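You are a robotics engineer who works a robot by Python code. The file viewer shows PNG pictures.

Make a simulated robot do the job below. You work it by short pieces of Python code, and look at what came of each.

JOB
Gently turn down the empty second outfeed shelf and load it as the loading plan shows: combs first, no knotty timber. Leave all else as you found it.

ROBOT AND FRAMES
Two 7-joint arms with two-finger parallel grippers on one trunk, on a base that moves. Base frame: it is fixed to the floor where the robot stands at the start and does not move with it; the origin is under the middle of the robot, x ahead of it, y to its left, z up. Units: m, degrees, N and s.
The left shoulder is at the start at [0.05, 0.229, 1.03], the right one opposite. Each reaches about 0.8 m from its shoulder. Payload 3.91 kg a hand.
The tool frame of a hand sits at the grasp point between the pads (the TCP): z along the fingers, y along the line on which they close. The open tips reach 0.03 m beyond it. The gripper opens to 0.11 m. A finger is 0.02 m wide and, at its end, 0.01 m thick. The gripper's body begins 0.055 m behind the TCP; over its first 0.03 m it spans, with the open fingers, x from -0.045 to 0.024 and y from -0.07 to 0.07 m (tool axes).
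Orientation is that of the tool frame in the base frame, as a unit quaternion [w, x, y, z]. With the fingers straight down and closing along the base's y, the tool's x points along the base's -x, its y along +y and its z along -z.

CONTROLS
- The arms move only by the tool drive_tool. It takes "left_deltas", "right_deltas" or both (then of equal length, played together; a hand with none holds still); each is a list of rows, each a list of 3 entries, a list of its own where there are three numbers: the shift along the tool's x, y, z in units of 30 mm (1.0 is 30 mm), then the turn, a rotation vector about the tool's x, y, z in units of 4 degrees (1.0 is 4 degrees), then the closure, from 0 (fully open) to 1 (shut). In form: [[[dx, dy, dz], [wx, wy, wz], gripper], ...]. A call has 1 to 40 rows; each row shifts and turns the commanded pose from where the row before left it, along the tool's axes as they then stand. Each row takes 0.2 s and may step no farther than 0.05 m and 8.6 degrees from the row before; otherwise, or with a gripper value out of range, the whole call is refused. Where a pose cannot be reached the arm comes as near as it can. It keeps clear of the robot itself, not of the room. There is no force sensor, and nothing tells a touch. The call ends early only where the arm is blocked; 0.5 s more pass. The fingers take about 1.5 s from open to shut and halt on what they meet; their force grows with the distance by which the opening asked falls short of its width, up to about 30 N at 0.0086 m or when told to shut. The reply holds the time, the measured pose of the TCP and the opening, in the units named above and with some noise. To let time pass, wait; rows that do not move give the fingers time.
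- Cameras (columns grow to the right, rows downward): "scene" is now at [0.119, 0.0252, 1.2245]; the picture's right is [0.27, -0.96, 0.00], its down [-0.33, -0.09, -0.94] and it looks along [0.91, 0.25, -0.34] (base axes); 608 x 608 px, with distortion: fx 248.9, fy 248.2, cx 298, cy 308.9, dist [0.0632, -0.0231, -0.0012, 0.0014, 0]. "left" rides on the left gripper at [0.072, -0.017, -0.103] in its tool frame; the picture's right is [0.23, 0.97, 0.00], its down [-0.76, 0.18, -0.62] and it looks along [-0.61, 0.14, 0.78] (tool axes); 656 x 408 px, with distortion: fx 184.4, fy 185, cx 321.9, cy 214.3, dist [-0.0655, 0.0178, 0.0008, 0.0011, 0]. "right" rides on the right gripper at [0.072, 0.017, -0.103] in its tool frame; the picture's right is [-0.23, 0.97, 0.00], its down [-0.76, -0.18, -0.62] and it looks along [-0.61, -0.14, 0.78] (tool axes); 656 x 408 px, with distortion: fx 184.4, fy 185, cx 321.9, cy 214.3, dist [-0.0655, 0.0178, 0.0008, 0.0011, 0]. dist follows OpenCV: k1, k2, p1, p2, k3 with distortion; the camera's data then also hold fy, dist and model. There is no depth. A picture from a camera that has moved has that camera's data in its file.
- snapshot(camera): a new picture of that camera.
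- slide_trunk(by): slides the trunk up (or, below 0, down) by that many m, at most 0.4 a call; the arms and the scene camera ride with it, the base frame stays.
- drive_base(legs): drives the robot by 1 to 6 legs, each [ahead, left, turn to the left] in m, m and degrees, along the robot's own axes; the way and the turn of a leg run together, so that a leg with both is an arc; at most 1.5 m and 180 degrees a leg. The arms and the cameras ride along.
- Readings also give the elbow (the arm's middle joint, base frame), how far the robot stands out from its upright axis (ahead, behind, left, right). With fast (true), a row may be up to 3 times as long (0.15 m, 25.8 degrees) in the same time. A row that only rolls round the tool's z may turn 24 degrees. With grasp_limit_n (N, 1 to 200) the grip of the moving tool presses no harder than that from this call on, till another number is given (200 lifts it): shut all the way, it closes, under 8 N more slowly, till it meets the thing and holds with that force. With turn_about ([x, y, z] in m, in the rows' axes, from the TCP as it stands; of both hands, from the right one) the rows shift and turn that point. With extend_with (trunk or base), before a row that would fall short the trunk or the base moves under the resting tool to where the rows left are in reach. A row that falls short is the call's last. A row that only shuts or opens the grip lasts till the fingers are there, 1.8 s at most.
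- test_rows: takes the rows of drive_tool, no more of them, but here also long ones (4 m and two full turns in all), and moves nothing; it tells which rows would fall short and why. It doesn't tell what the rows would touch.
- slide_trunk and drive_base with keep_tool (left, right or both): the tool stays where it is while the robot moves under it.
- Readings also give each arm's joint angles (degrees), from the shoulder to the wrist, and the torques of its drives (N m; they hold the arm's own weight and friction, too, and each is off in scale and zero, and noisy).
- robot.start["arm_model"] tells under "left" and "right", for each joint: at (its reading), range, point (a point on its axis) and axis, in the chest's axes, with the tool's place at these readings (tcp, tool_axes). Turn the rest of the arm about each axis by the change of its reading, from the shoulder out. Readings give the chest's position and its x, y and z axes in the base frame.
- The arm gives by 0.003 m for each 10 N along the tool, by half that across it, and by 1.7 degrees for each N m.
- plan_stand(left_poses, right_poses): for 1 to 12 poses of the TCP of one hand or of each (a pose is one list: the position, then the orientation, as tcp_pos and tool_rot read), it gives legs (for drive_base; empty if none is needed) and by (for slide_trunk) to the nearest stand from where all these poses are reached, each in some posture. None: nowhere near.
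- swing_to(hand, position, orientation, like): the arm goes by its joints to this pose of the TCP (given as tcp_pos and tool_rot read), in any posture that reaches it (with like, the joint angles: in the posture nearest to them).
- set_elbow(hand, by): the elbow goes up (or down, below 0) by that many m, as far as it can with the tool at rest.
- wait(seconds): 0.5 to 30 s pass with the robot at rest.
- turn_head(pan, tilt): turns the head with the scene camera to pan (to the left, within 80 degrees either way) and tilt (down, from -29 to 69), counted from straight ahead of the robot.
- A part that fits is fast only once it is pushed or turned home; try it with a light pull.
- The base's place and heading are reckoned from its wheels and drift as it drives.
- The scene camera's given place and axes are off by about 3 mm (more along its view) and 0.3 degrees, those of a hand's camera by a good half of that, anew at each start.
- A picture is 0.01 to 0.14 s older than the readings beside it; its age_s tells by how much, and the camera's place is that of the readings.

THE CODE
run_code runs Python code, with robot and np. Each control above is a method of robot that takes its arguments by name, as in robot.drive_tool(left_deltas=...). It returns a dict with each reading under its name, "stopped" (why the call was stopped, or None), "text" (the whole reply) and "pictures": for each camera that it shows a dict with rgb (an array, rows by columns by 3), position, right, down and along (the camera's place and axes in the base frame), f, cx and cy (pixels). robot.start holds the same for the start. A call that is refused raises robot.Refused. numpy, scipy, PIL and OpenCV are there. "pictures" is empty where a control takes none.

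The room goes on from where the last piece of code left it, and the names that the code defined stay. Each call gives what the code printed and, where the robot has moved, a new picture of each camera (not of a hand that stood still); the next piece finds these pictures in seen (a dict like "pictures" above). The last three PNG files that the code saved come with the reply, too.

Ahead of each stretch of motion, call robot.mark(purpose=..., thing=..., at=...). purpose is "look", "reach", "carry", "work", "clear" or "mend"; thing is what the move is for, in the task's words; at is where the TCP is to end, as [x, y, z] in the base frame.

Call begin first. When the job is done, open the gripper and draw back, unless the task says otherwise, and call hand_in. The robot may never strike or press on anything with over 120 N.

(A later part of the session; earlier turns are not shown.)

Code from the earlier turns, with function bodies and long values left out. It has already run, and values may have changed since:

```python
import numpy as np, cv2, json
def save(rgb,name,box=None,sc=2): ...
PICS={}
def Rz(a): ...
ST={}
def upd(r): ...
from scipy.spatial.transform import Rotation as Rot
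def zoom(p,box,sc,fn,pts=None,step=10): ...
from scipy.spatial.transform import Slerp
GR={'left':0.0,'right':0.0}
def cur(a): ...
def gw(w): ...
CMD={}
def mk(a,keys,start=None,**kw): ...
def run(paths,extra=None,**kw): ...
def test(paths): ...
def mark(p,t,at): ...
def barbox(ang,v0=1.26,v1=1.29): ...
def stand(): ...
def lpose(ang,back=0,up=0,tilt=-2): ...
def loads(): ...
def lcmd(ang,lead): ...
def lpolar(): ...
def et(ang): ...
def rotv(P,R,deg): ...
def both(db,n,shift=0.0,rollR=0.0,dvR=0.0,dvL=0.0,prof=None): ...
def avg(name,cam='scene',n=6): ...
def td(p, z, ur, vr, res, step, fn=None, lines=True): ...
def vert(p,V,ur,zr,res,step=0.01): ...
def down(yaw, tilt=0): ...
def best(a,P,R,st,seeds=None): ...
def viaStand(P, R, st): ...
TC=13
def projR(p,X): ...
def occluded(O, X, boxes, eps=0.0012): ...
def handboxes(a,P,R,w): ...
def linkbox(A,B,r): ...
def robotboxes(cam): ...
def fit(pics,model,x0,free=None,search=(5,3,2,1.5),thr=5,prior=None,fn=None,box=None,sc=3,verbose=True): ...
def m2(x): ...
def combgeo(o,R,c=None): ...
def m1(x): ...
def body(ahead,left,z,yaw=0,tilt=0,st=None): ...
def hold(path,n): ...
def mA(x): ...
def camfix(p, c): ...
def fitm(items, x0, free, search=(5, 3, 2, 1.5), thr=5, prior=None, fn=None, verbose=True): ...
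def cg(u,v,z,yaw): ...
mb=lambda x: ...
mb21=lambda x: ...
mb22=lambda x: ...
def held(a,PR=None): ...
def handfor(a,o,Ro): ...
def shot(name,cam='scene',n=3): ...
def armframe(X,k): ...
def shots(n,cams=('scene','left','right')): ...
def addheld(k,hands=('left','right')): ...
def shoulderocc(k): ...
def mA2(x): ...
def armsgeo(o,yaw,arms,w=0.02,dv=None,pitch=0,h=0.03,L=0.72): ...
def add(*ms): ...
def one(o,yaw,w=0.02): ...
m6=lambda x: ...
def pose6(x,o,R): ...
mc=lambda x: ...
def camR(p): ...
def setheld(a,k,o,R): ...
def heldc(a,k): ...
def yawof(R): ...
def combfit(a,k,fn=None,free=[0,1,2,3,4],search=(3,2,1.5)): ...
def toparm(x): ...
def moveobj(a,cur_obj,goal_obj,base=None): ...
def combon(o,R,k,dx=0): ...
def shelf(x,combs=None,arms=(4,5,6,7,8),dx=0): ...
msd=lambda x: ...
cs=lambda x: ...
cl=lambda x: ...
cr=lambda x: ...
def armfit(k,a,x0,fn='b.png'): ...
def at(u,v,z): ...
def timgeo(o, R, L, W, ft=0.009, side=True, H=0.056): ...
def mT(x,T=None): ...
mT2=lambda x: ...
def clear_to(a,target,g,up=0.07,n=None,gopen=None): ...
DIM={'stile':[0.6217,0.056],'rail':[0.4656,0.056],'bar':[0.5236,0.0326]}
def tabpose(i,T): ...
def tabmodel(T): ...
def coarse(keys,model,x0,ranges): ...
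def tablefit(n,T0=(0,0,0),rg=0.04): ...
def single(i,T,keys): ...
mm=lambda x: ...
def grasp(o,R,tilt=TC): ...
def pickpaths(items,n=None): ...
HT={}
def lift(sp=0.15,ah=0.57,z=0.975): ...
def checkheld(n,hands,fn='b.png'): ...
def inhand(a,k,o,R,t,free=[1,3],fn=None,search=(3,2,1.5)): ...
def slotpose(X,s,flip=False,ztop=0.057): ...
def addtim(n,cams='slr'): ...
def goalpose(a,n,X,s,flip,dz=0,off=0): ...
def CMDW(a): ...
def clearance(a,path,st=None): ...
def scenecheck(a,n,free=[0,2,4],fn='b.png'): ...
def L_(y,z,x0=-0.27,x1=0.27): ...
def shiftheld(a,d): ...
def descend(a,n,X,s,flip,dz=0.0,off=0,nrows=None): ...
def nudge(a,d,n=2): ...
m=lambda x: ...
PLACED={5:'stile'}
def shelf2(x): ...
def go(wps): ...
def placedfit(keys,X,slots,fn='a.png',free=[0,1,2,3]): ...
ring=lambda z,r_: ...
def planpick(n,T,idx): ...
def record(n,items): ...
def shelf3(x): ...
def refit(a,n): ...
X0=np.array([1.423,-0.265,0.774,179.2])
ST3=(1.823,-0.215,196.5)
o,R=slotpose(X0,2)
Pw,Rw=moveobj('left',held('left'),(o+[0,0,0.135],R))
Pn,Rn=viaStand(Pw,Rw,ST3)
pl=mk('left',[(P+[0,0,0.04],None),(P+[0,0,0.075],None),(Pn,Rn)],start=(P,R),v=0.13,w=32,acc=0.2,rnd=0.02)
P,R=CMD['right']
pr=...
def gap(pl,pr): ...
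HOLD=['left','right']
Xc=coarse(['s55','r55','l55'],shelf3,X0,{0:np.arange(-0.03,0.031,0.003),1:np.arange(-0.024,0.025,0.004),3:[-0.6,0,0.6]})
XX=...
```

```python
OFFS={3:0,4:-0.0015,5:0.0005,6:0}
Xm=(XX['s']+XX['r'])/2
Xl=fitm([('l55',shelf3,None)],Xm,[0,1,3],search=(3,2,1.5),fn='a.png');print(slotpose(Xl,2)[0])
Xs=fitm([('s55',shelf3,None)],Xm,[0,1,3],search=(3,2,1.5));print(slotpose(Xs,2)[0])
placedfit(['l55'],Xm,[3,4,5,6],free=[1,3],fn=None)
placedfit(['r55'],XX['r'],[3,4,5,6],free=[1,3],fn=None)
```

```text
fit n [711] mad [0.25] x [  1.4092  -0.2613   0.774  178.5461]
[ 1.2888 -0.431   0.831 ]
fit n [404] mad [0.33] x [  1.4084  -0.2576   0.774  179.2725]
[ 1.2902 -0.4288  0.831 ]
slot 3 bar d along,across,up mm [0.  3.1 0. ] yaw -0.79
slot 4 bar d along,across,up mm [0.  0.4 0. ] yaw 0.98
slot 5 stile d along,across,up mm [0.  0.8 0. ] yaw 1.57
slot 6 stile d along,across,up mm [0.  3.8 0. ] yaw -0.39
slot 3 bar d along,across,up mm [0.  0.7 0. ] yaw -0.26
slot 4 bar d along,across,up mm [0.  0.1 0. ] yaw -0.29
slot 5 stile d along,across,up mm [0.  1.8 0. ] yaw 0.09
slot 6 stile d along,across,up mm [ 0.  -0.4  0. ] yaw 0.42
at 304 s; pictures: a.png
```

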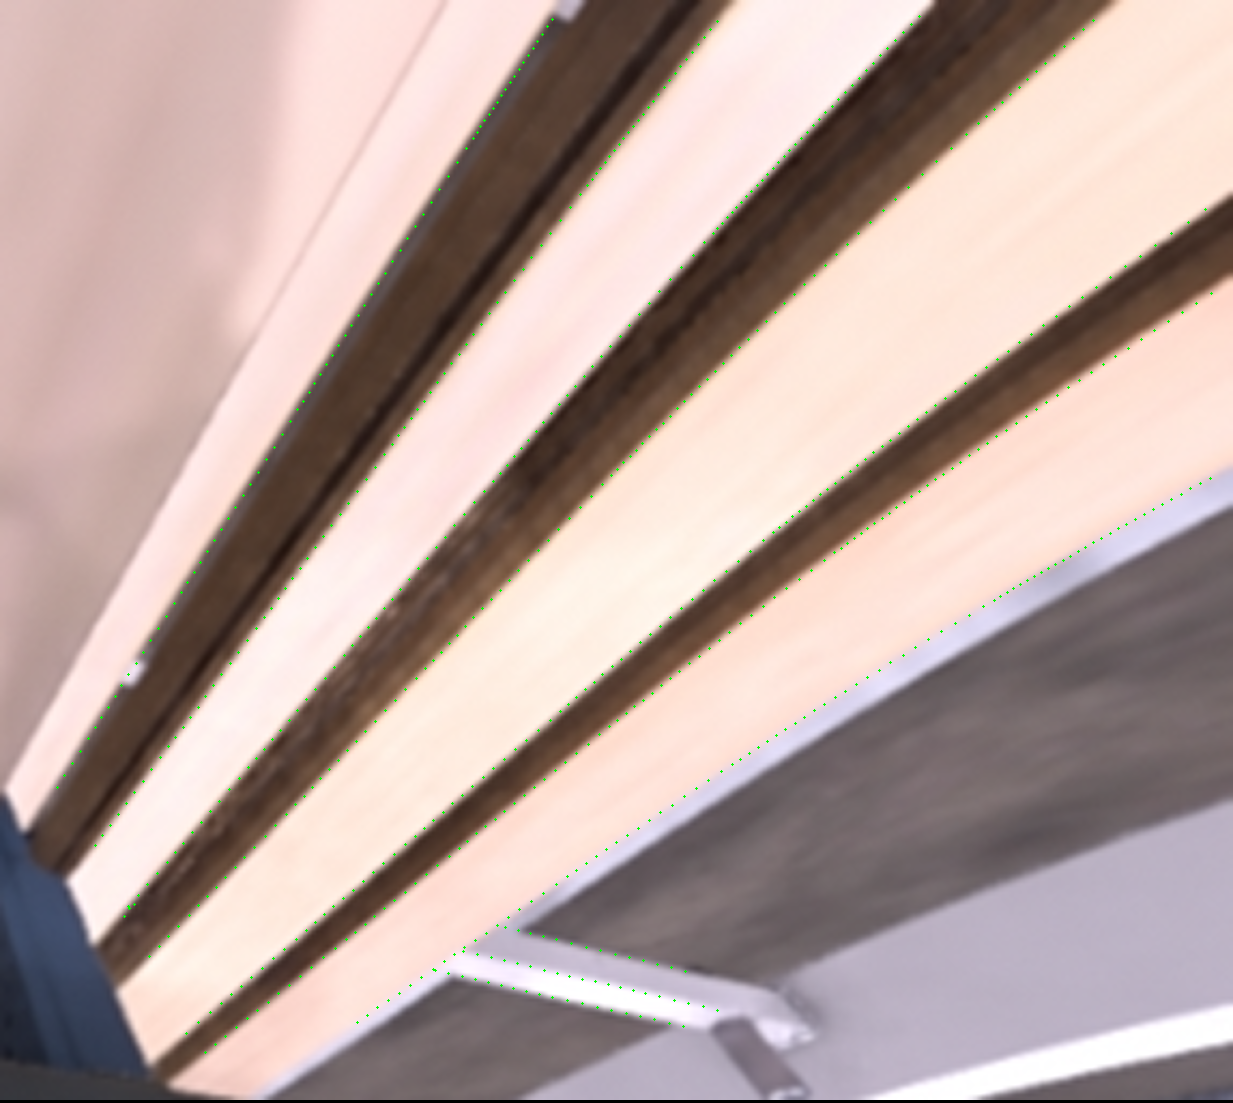

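```python
shiftheld('left',[-0.0025,0,0])
XL=np.array([1.4092,-0.2585,0.774,178.9]);print(slotpose(XL,2)[0])
def descend(a,n,X,s,flip,dz=0.0,off=0,nrows=None,h=0.035,v=0.08):
    c=heldc(a,a[0]+str(n));o,R=slotpose(X,s,flip);o=o+Rz(np.radians(X[3]))@[off,0,0]
    P1,R1=moveobj(a,c,(o+[0,0,dz],R),base=CMD[a]);P0,R0=CMD[a]
    print('move mm',np.round((P1-P0)*1000,1),'rot',np.round(np.degrees(Rot.from_matrix(R1@R0.T).as_rotvec()),2))
    return mk(a,[(P1+[0,0,h],R1),(P1,R1)],start=(P0,R0),v=v,acc=0.2,vend=0.03,rnd=0.01,n=nrows)
path=descend('left',55,XL,2,False,dz=-0.002,h=0.045,v=0.1);print(len(path))
r=run({'left':path});loads()
shots(56)
o,R=heldc('left','l56');print(o,yawof(R),R[2])
zoom('s56',(170,230,440,410),5.5,'a.png')
```

```text
[ 1.2898 -0.4289  0.831 ]
move mm [ -21.1    2.1 -136. ] rot [ 0.18  0.01 -0.81]
13
left rows 12 err mm [-0.7 -1.9  2.4] deg [-0.2  0.1  0.2]
t 306.9 stopped None | base R [ 1.8201 -0.2076] -163.3 | chest z 1.1493 out [0.638, 0.295, 0.34, 0.518]
  left R [ 1.2933 -0.4291  0.841 ] w 0.0557 q [63.2, 9.9, -58.8, 54.4, 65.7, -89.5, -71.4] elb [ 1.5823 -0.5539  1.0186]
  right R [ 1.2196 -0.0568  0.9768] w 0.0558 q [57.5, 46.2, -39.5, 92.8, 60.2, -103.6, 29.1] elb [1.4586 0.1475 1.0387]
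   R [-0.1 -0.2  3.9] 3.9  L [0.2 0.7 0.2] 0.7 | tq [14.43, 3.88, 6.43, 3.16, -0.2, 0.46, -0.05] [15.95, -1.26, 4.31, 3.37, 0.37, 0.08, 0.1]
[ 1.2914 -0.4303  0.8309] 89.27601117849981 [-0.0013 -0.      0.9998]
at 307 s; pictures: scene, left, a.png
```

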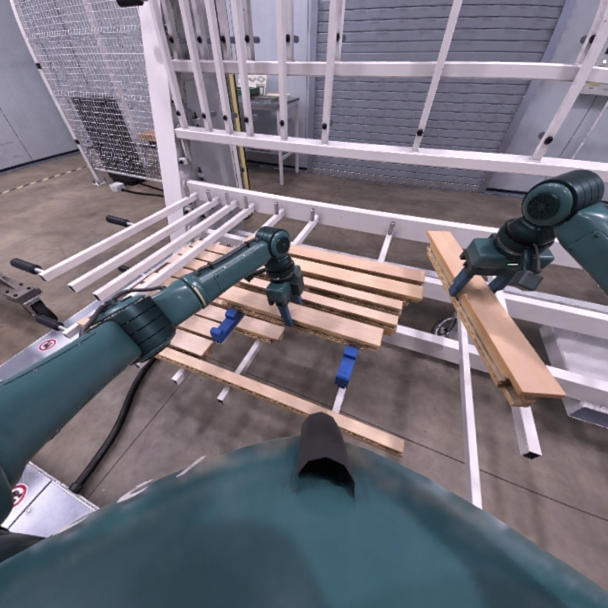

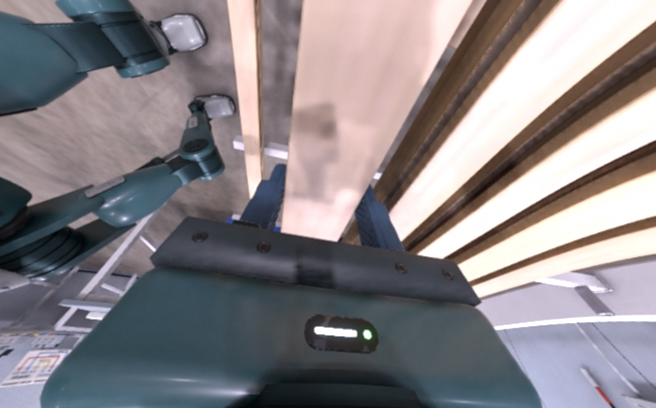

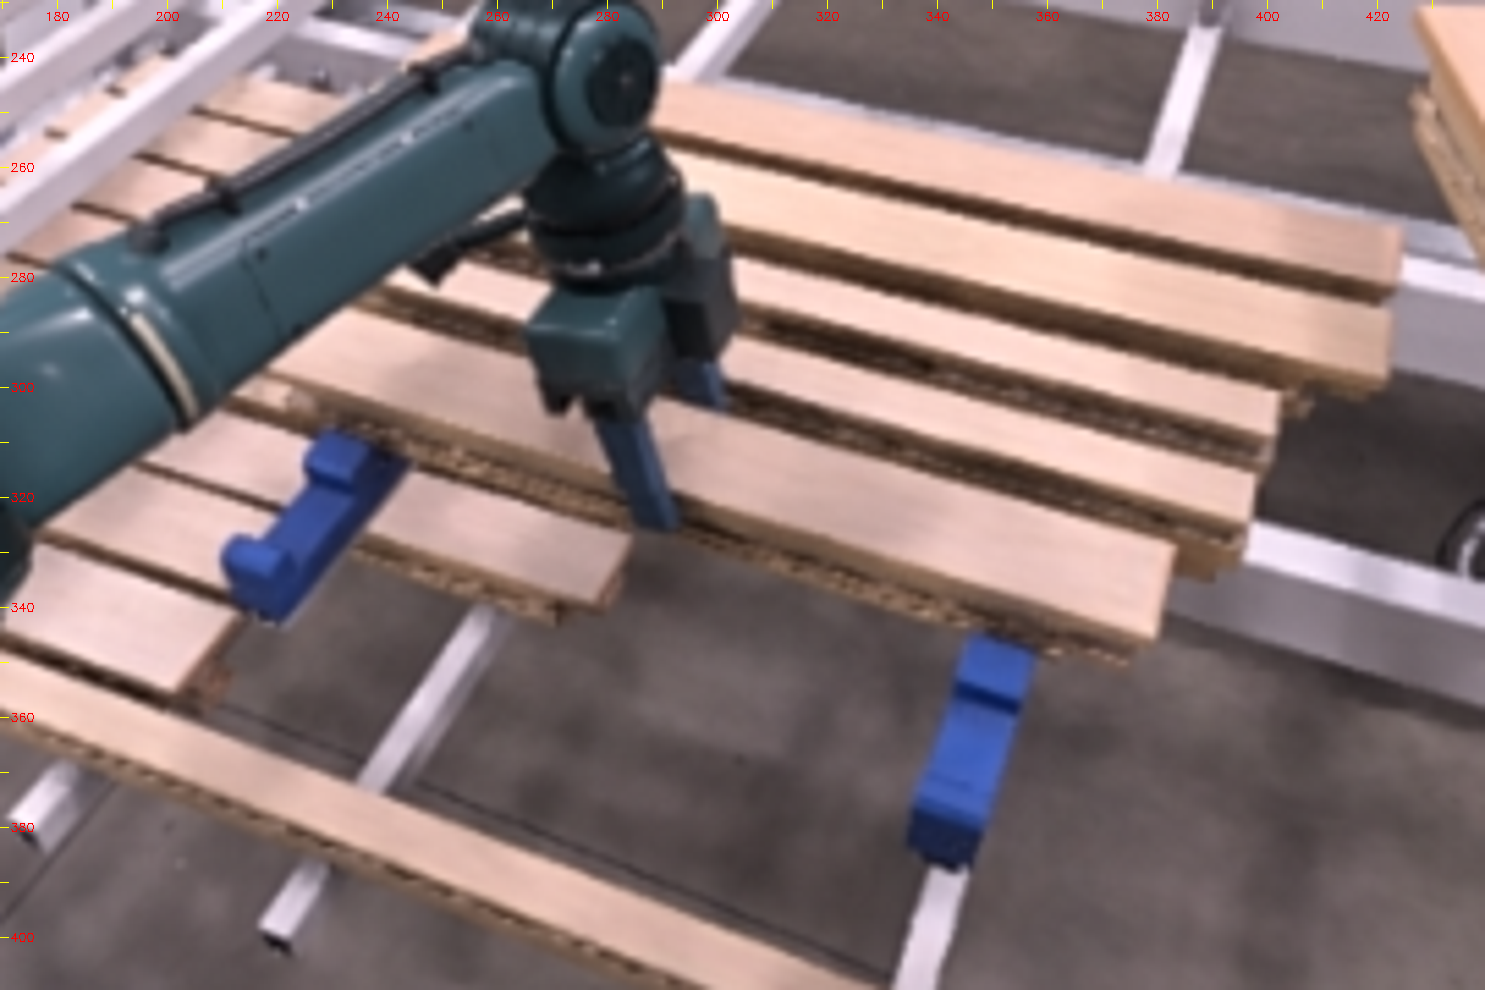

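```python
XR=np.array([1.4112,-0.2568,0.774,179.25])
tl=body(0.40,0.40,0.99,-70,TC)
GRl=GR['left']
pl=clear_to('left',tl,0.0,up=0.05,gopen=gw(0.063))
addtim(56);Ph,Rh=goalpose('right',56,XR,1,True,dz=0.085)
P0,R0=cur('right')
pr=hold(mk('right',[(P0+(Ph-P0)*[0.5,0.45,0.6],Slerp([0,1],Rot.from_matrix([R0,Rh]))(0.5).as_matrix()),(Ph,Rh)],v=0.2,w=30,acc=0.22,rnd=0.08),5)
print(len(pl),len(pr),Ph);HOLD=['right'];clearance('right',pr[5:]);gap(pl,pr)
t=test({'left':pl,'right':pr})
print(best('left',*tl,stand(),[ST['left_joint angles']]))
```

```text
15 22 [ 1.3712 -0.4258  0.9254]
axis-to-timber [0.12  0.12  0.118 0.115 0.112 0.109 0.106 0.105 0.104 0.105 0.108 0.111 0.116 0.121 0.125 0.13  0.133] q end [ 65.  -1. -61.  74.  58. -95. -10.] err 0.0
gap [0.32  0.32  0.318 0.317 0.327 0.352 0.38  0.405 0.426 0.438 0.449 0.459 0.457 0.435 0.396 0.345 0.294 0.245 0.201 0.169 0.148 0.138]
every row is in reach
[49, 81, -40, 105, 96, -92, -47]
at 307 s; pictures: scene
```

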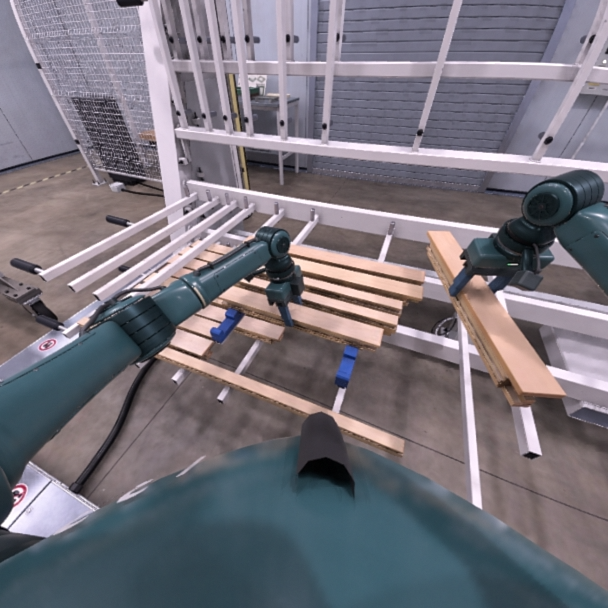

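```python
mark('clear','first rail',tl[0])
r=run({'left':pl[:2]})
mark('carry','second rail to its slot in the combs',Ph-[0,0,0.085])
r=run({'left':pl[1:],'right':pr[2:]})
PLACED[2]='rail';OFFS[2]=0
shots(57);addtim(57)
XX={c:fitm([(c+'57',shelf2,None)],XR,[0,1,3],search=(4,3,2,1.5),fn={'s':'a.png','l':None,'r':None}[c]) for c in 'sl'}
XX['r']=fitm([('r57',shelf3,None)],XR,[0,1,3],search=(4,3,2,1.5),fn='b.png')
refit('right',57)
for c,X in XX.items(): print(c,slotpose(X,1)[0],X[3]+90)
placedfit(['r57'],XR,[2,3,4,5],free=[1,3],fn=None)
z=scenecheck('right',57,[0,2,4],'c.png');z=scenecheck('right',57,[0,1,3],None)
```

```text
left rows 1 err mm [-1.6 -2.7  0.1] deg [-0.   0.1 -0.1]
t 307.5 stopped None | base R [ 1.82   -0.2076] -163.3 | chest z 1.1491 out [0.638, 0.295, 0.339, 0.518]
  left R [ 1.2924 -0.4298  0.8387] w 0.0631 q [63.2, 9.7, -58.9, 53.9, 65.7, -89.3, -72.1] elb [ 1.5809 -0.5503  1.0184]
  right R [ 1.2201 -0.0557  0.9748] w 0.0558 q [57.5, 46.2, -39.5, 92.8, 60.2, -103.6, 29.1] elb [1.4586 0.1475 1.0387]
left rows 19 err mm [-0.2 -0.1 -0.4] deg [0.2 0.2 0.2]
right rows 19 err mm [-0.3  0.6 -2.2] deg [ 0.1  0.1 -0.2]
t 312.4 stopped None | base R [ 1.8201 -0.2076] -163.3 | chest z 1.1493 out [0.552, 0.295, 0.595, 0.295]
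  left R [ 1.5517 -0.7058  0.9896] w 0.1084 q [42.5, 79.7, -32.1, 105.8, 95.2, -93.5, -46.8] elb [ 1.8741 -0.7467  1.1155]
  right R [ 1.3709 -0.4252  0.9232] w 0.0558 q [65.5, -0.4, -61.7, 74.2, 59.2, -94.9, -9.0] elb [ 1.4422 -0.0989  1.0288]
fit n [311] mad [0.69] x [  1.4116  -0.2569   0.774  179.2914]
fit n [287] mad [0.61] x [  1.4205  -0.2535   0.774  178.4176]
fit n [789] mad [0.25] x [  1.4104  -0.2574   0.774  179.1459]
fit n [124] mad [0.16] x [0.     0.0001 0.     0.2505 0.     0.    ]
right held [ 1.3698 -0.4301  0.917 ] 269.31 [-0.0018 -0.0012  0.9999]
s [ 1.3716 -0.4291  0.831 ] 269.29144810097796
l [ 1.3778 -0.4251  0.831 ] 268.4175863466054
r [ 1.3699 -0.4295  0.831 ] 269.1458732541531
slot 2 rail d along,across,up mm [0.  1.1 0. ] yaw -0.05
slot 3 bar d along,across,up mm [0.  0.9 0. ] yaw -0.07
slot 4 bar d along,across,up mm [0.  0.2 0. ] yaw -0.0
slot 5 stile d along,across,up mm [0.  2.2 0. ] yaw 0.3
scene: d mm [2.8 0.  0.5] yaw pitch [0.  0.3]
scene: d mm [ 2.7 -0.5  0. ] yaw pitch [0.22 0.  ]
at 312 s; pictures: scene, right, left, a.png, b.png, c.png
```

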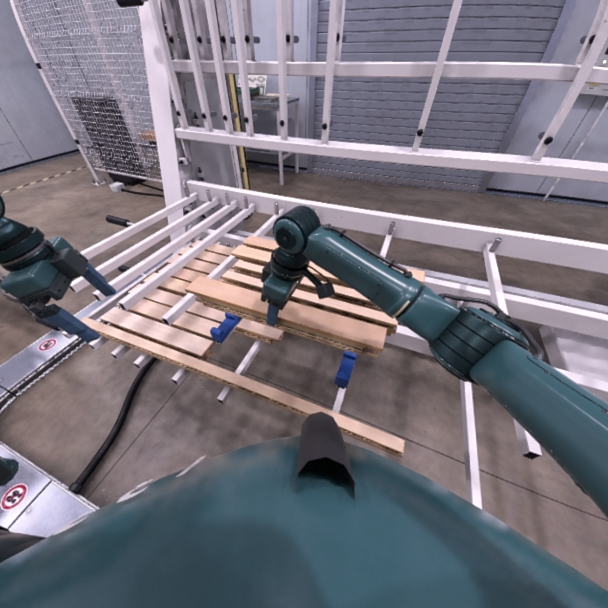

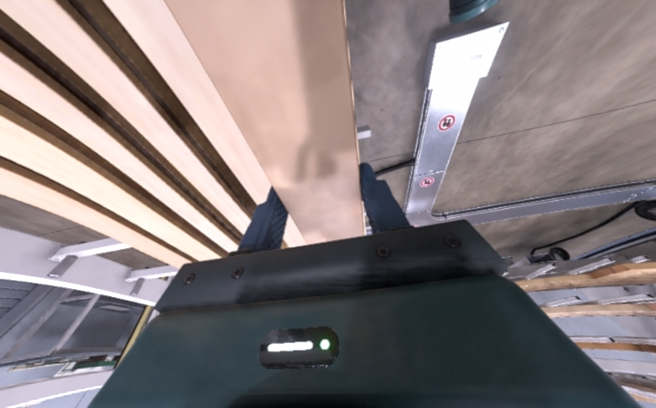

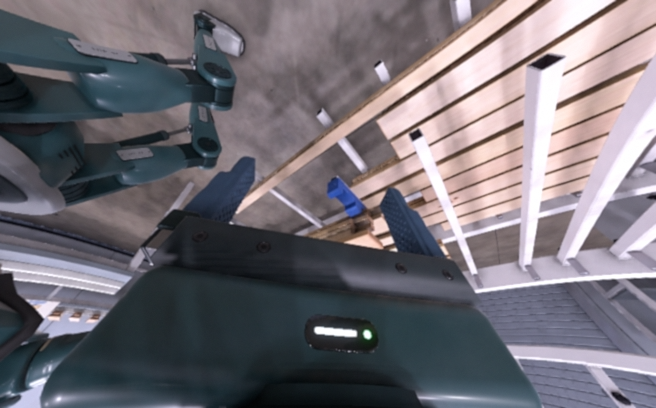

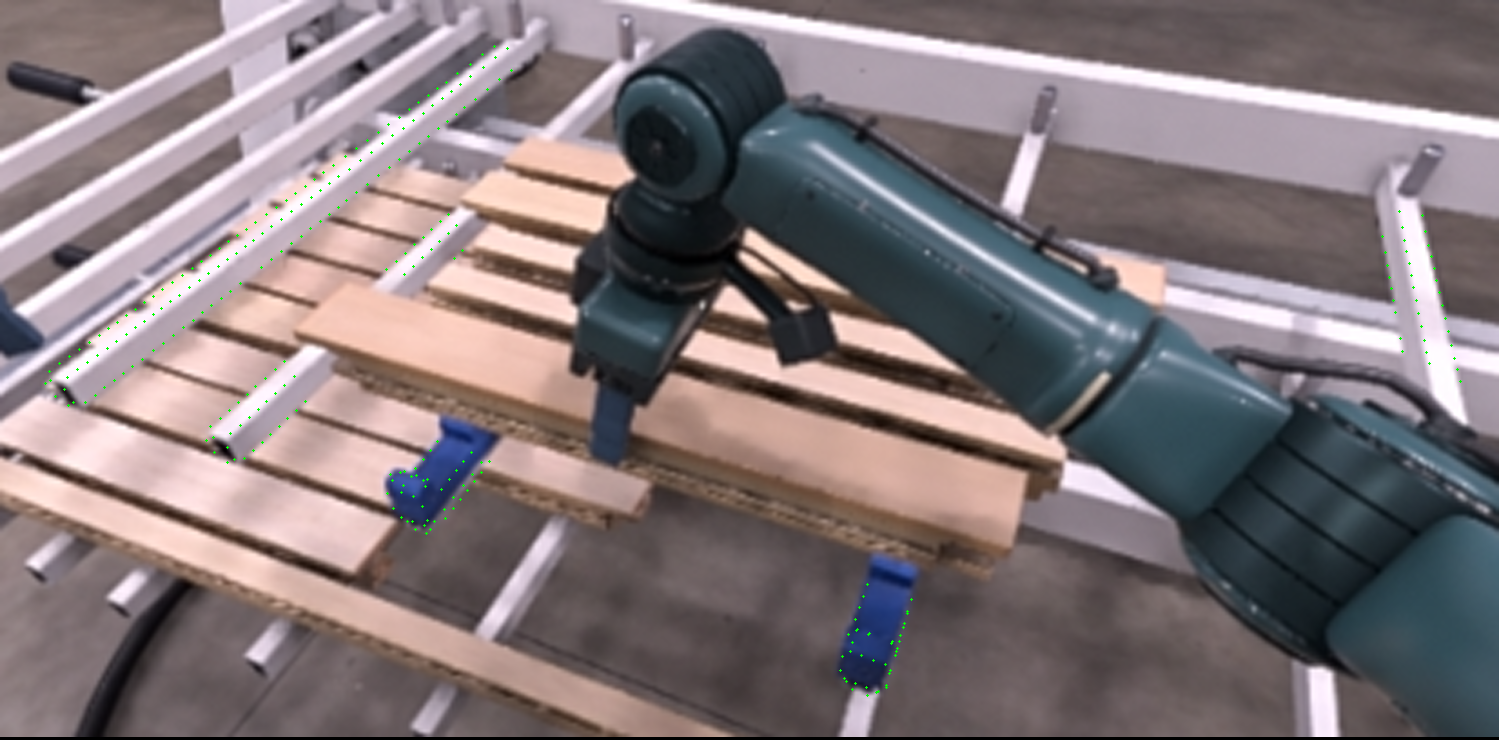

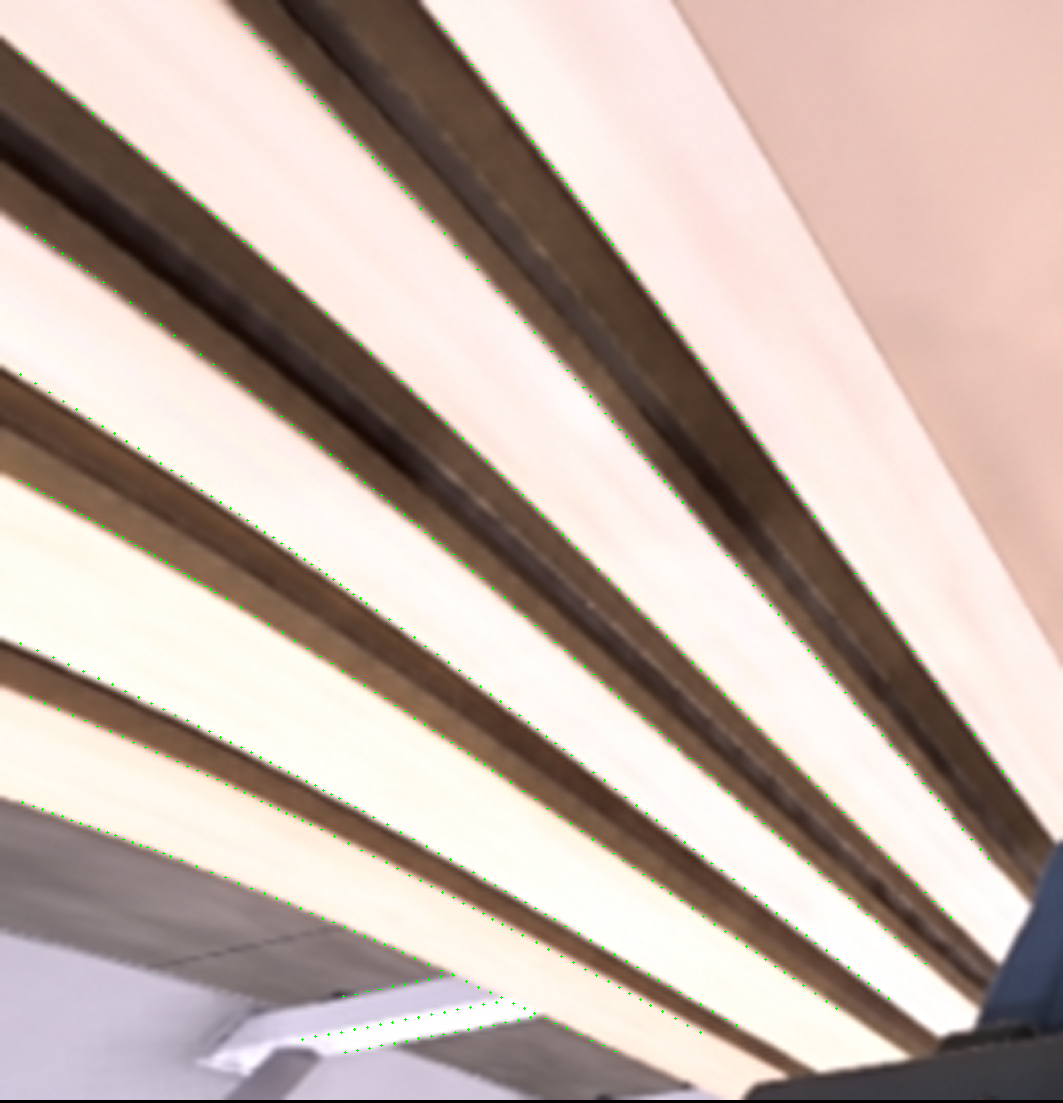

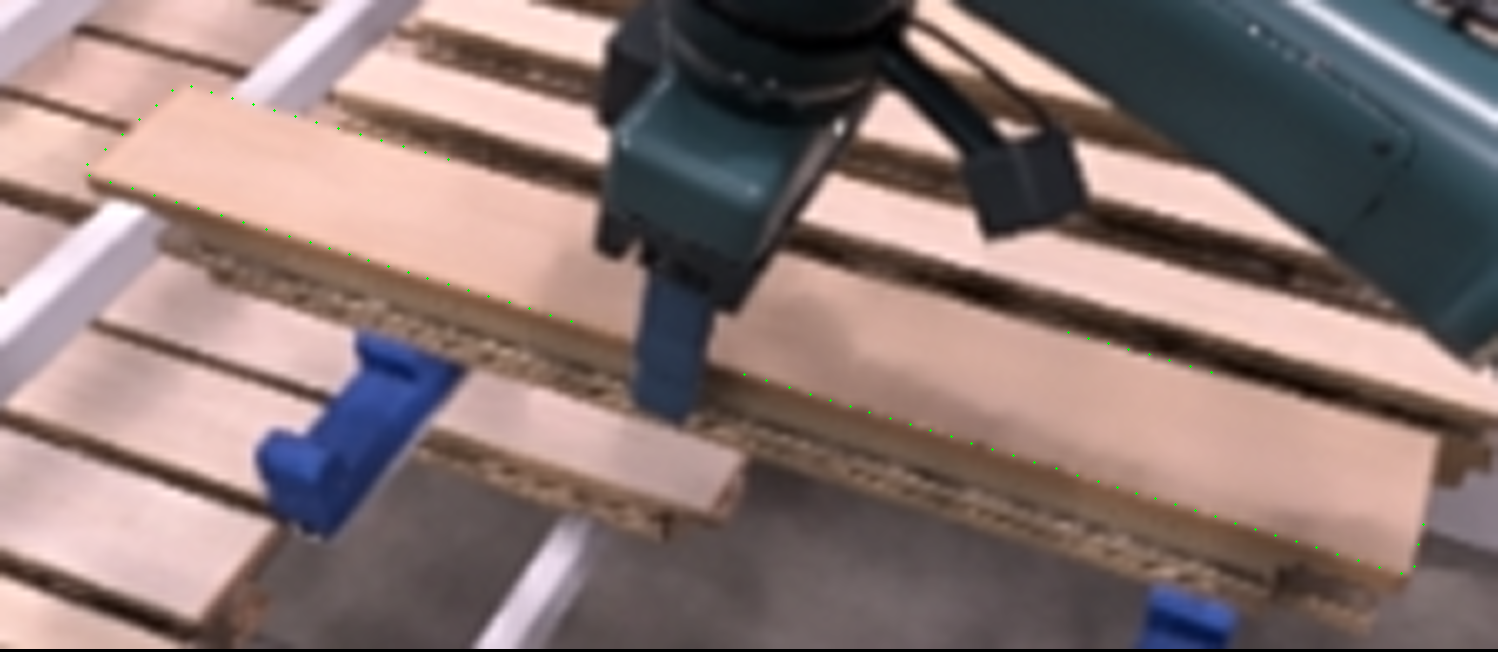

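```python
def combonly(k,X,arm,fn=None):
    def m(x):
        o=np.array(X[:3])+[x[0],x[1],0];R=Rz(np.radians(X[3]));S,B=combon(o,R,arm);return S,B+shelf2(X)[1][-len(PLACED):]
    z=coarse([k],m,[0,0],{0:np.arange(-0.012,0.0121,0.002),1:np.arange(-0.008,0.0081,0.002)})
    z=fitm([(k,m,None)],z,[0,1],search=(2,1.5),fn=fn,verbose=False);print(k,'comb',arm,'du dv mm',np.round(z*1000,1))
for k in('s55','s56','s57'):
    for arm in(6,7): combonly(k,XR,arm)
combonly('l57',XR,6,'a.png');combonly('r55',XR,7)
def armsonly(k,X,arms,fn=None):
    m=lambda x:(armsgeo(np.array(X[:3])+[x[0],x[1],0],X[3],arms)[0],shelf2(X)[1])
    z=coarse([k],m,[0,0],{0:np.arange(-0.012,0.0121,0.002),1:np.arange(-0.008,0.0081,0.002)})
    z=fitm([(k,m,None)],z,[0,1],search=(2,1.5),fn=fn,verbose=False);print(k,'arms',arms,'du dv mm',np.round(z*1000,1))
armsonly('l57',XR,(4,5),'b.png');armsonly('s57',XR,(4,5));armsonly('s55',XR,(8,))
```

```text
s55 comb 6 du dv mm [-1.3 -0.6]
s55 comb 7 du dv mm [ 0.2 -1.3]
s56 comb 6 du dv mm [-1.4 -1.3]
s56 comb 7 du dv mm [-0.5 -1.9]
s57 comb 6 du dv mm [ 0.  -1.1]
s57 comb 7 du dv mm [-0.1 -1.8]
l57 comb 6 du dv mm [ 4.  -1.5]
r55 comb 7 du dv mm [1.5 2.2]
l57 arms (4, 5) du dv mm [0.5 8.7]
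s57 arms (4, 5) du dv mm [-0.1  5. ]
s55 arms (8,) du dv mm [ 0.2 -0.8]
at 312 s; pictures: a.png, b.png
```

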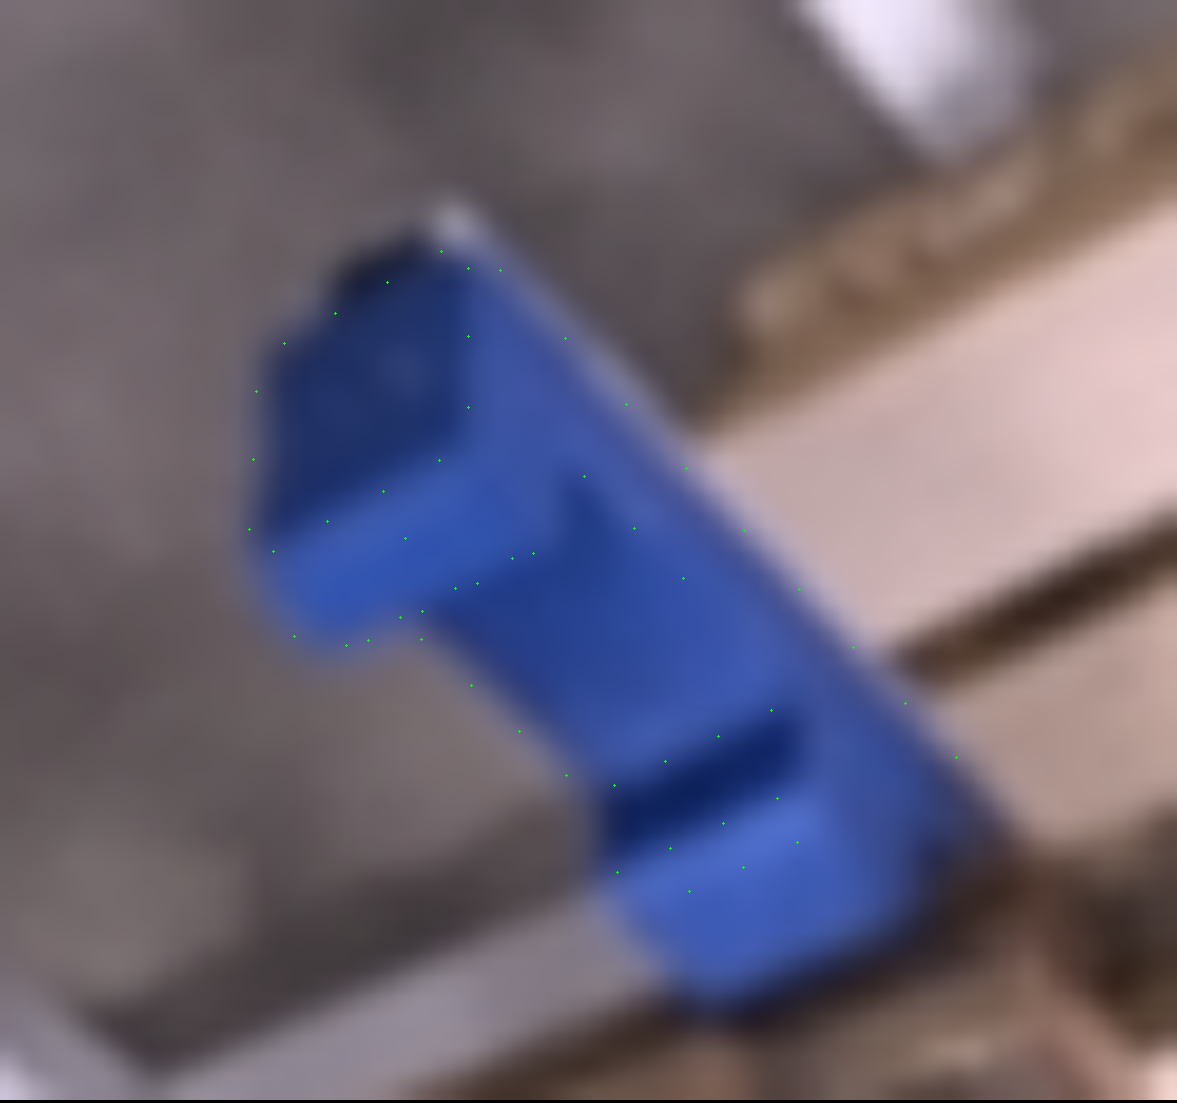

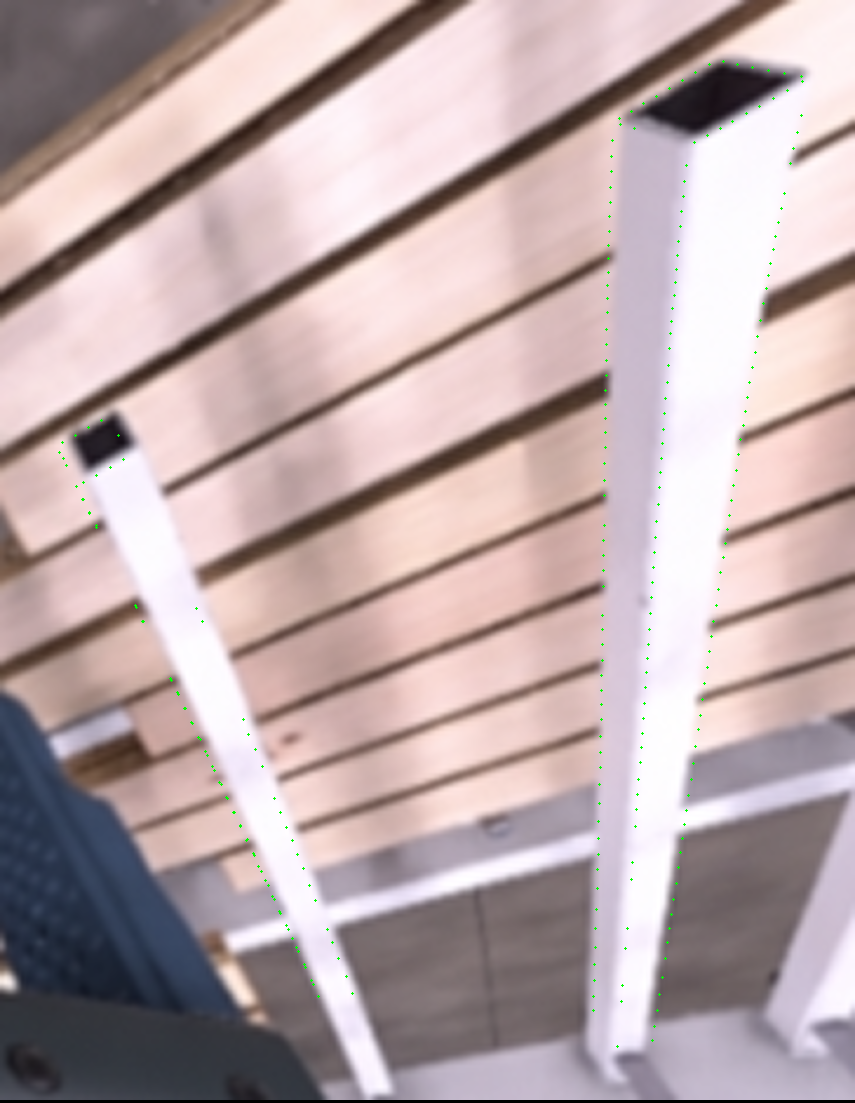

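```python
shiftheld('right',[0.002,0,0])
XR=np.array([1.4108,-0.2577,0.774,179.17])
path=descend('right',57,XR,1,True,dz=-0.002);print(len(path))
r=run({'right':path});loads()
shots(58)
o,R=heldc('right','r58');print(o,yawof(R),R[2])
zoom('s58',(160,240,430,420),5.5,'a.png')
zoom('l58',(290,160,420,260),10,'b.png')
```

```text
move mm [  0.7   2.2 -88. ] rot [-0.1  -0.07 -0.15]
11
right rows 10 err mm [0.1 0.6 3.3] deg [ 0.   0.2 -0. ]
t 314.6 stopped None | base R [ 1.82   -0.2076] -163.3 | chest z 1.1484 out [0.551, 0.295, 0.595, 0.295]
  left R [ 1.5518 -0.7056  0.9898] w 0.1084 q [42.6, 79.6, -32.0, 105.8, 95.2, -93.7, -46.8] elb [ 1.8707 -0.7459  1.1098]
  right R [ 1.3719 -0.423   0.8407] w 0.0558 q [58.8, 0.4, -66.5, 70.2, 55.2, -85.3, -12.0] elb [ 1.452  -0.0929  0.9934]
   R [ 1.6 -0.2 -3. ] 3.4  L [-0.4 -0.3  0.1] 0.5 | tq [12.13, -3.53, 3.71, 3.39, 0.18, 0.04, -0.14] [7.42, 7.4, 6.57, -0.25, 0.21, 0.21, 0.02]
[ 1.3694 -0.4306  0.8323] 269.2912404803837 [ 0.0024 -0.0017  0.9999]
at 315 s; pictures: scene, right, a.png, b.png
```

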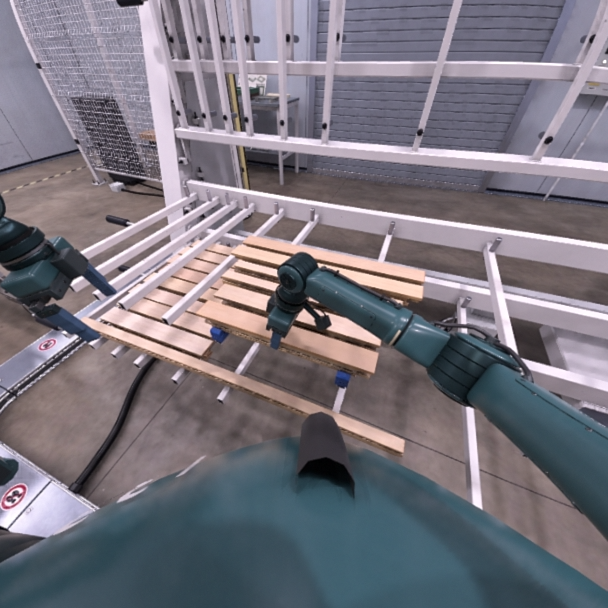

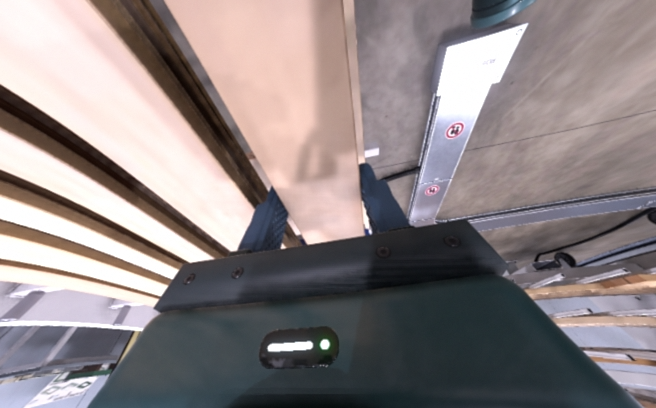

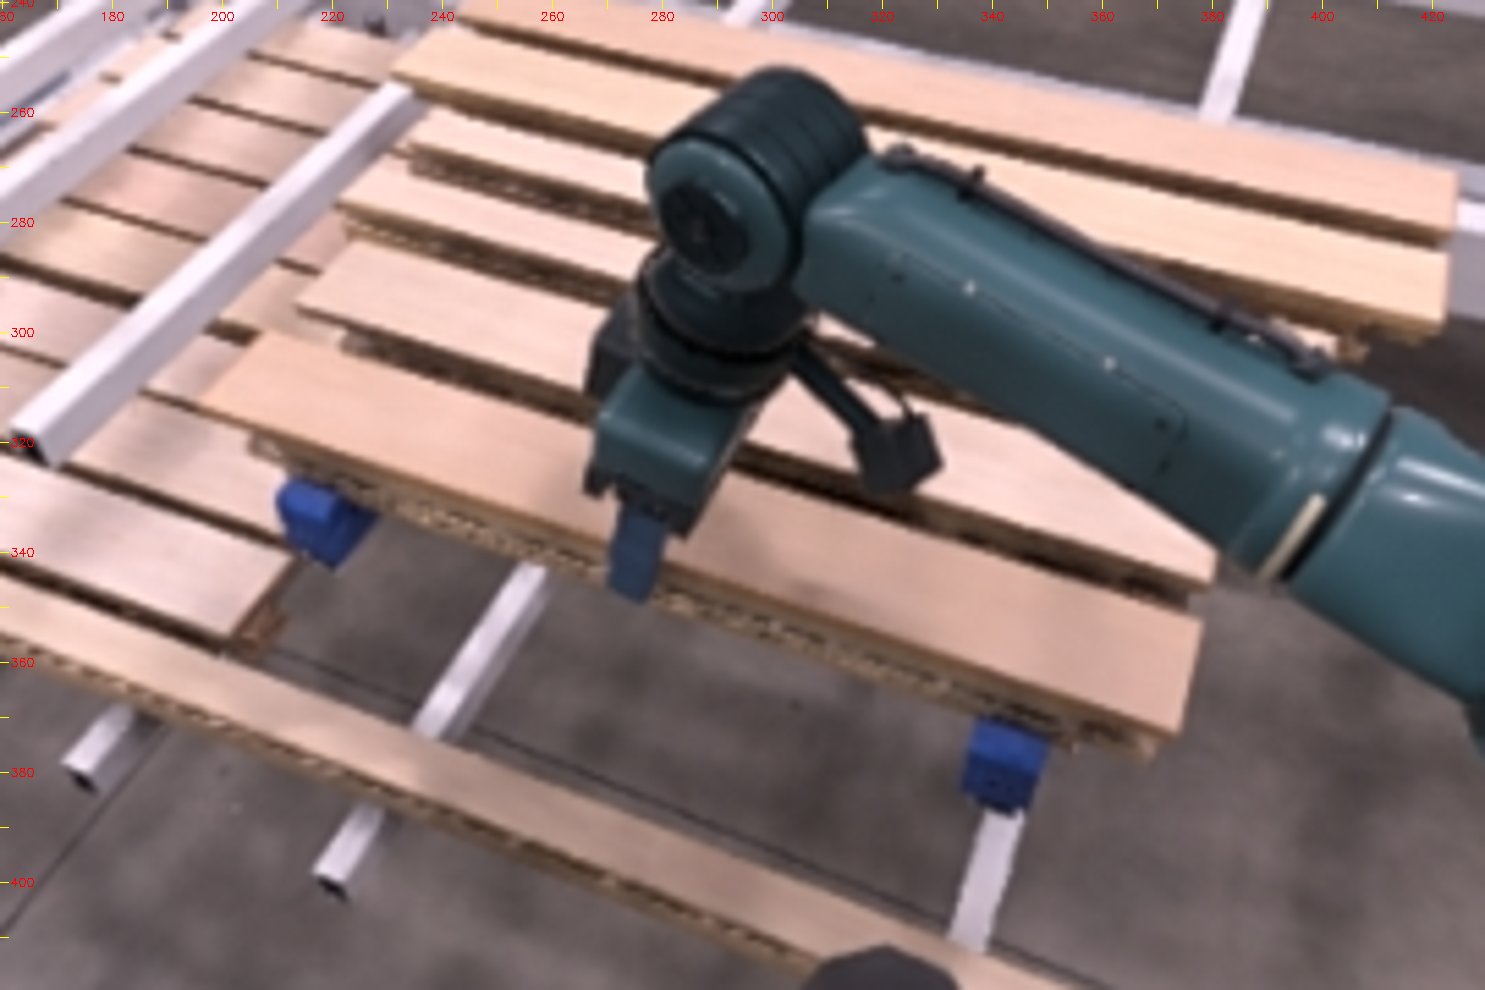

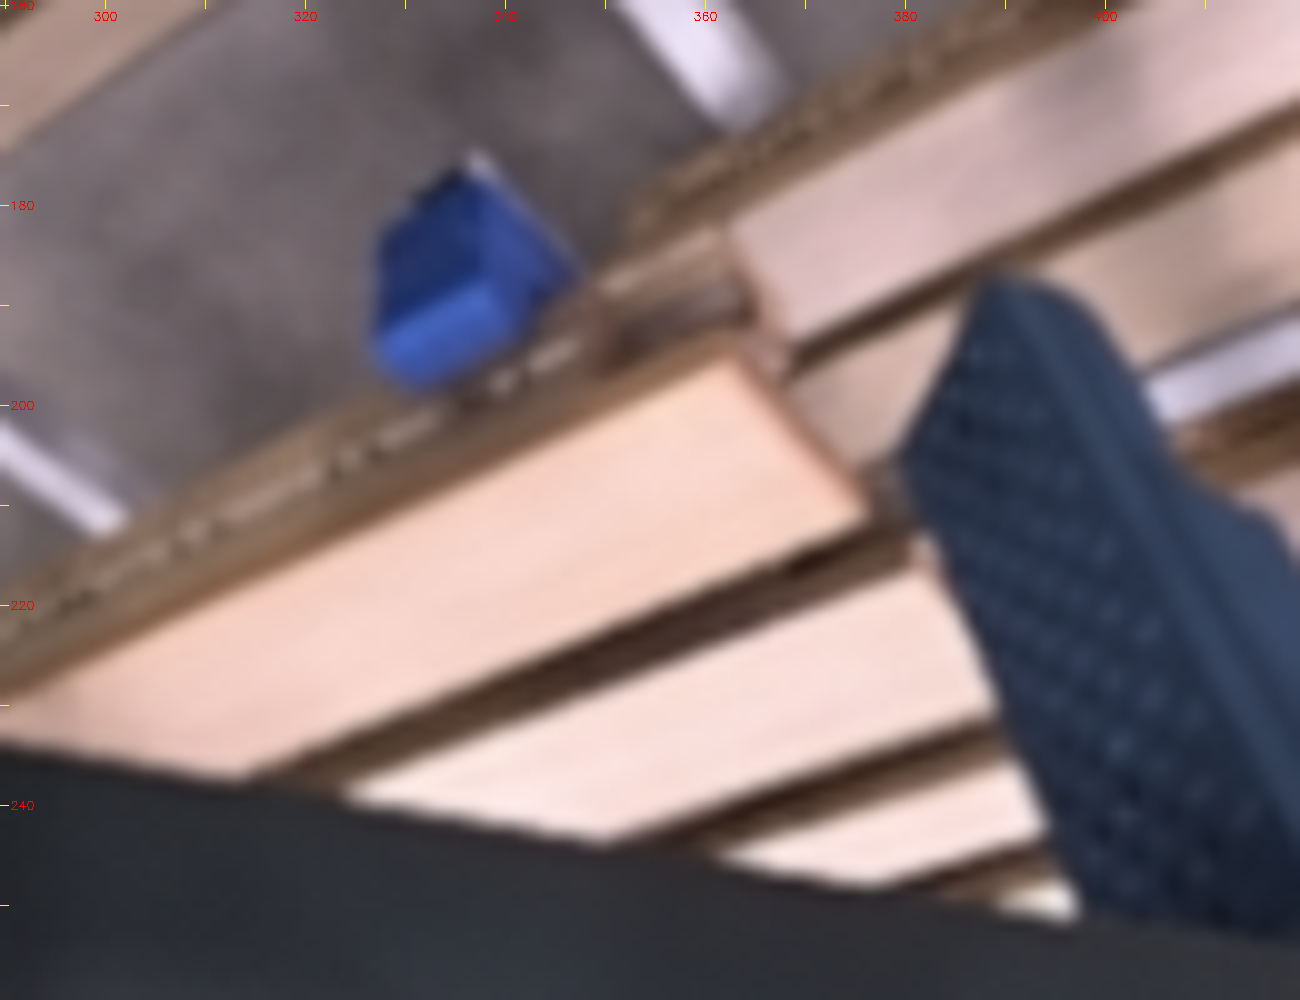

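```python
tr=body(0.35,-0.36,1.0,45,TC)
pr=clear_to('right',tr,0.0,up=0.05,gopen=gw(0.063))
t=test({'right':pr})
if 'every row' in t['text']:
    mark('clear','second rail',tr[0])
    r=run({'right':pr})
    HOLD=[];PLACED[1]='rail';OFFS[1]=0
    shots(59)
    Xf=fitm([('s59',shelf2,None)],XR,[0,1,3],search=(3,2,1.5))
    placedfit(['s59'],XR,[1,2,3,4,5,6],free=[0,1,3],fn=None)
    placedfit(['s59','r59','l59'],XR,[1,2,3],free=[0,1,2,3],fn=None)
    for arm in(6,7): combonly('s59',XR,arm)
    save(PICS['s59']['rgb'],'a.png',box=(140,190,480,430),sc=4.4)
    td('s59',0.831,(0.9,1.5),(-0.85,0.0),0.0008,0.05,'b.png',lines=False)
```

```text
every row is in reach
right rows 16 err mm [-0.3  1.5 -1.1] deg [-0.2  0.   0.1]
t 318.5 stopped None | base R [ 1.8201 -0.2076] -163.3 | chest z 1.148 out [0.471, 0.295, 0.595, 0.602]
  left R [ 1.5521 -0.7056  0.9897] w 0.1084 q [42.6, 79.6, -32.0, 105.8, 95.2, -93.7, -46.8] elb [ 1.8713 -0.7437  1.111 ]
  right R [1.381  0.0382 0.9989] w 0.1083 q [40.7, 92.1, -34.1, 124.6, 97.8, -81.7, -11.6] elb [1.6096 0.2934 1.159 ]
fit n [495] mad [0.45] x [  1.4109  -0.258    0.774  179.2318]
slot 1 rail d along,across,up mm [-0.9  1.9  0. ] yaw 0.24
slot 2 rail d along,across,up mm [-1.7  1.5  0. ] yaw 0.12
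slot 3 bar d along,across,up mm [-2.5  1.3  0. ] yaw 0.0
slot 4 bar d along,across,up mm [0.7 0.8 0. ] yaw -0.01
slot 5 stile d along,across,up mm [-2.1  3.1  0. ] yaw 0.38
slot 6 stile d along,across,up mm [-2.2  1.4  0. ] yaw 0.89
slot 1 rail d along,across,up mm [-0.8  2.7 -1.4] yaw 0.33
slot 2 rail d along,across,up mm [-1.7  2.9 -1.7] yaw 0.18
slot 3 bar d along,across,up mm [-1.7  2.1 -0.8] yaw -0.02
s59 comb 6 du dv mm [ 1.1 -0.2]
s59 comb 7 du dv mm [ 0.3 -1. ]
at 319 s; pictures: scene, right, a.png, b.png
```

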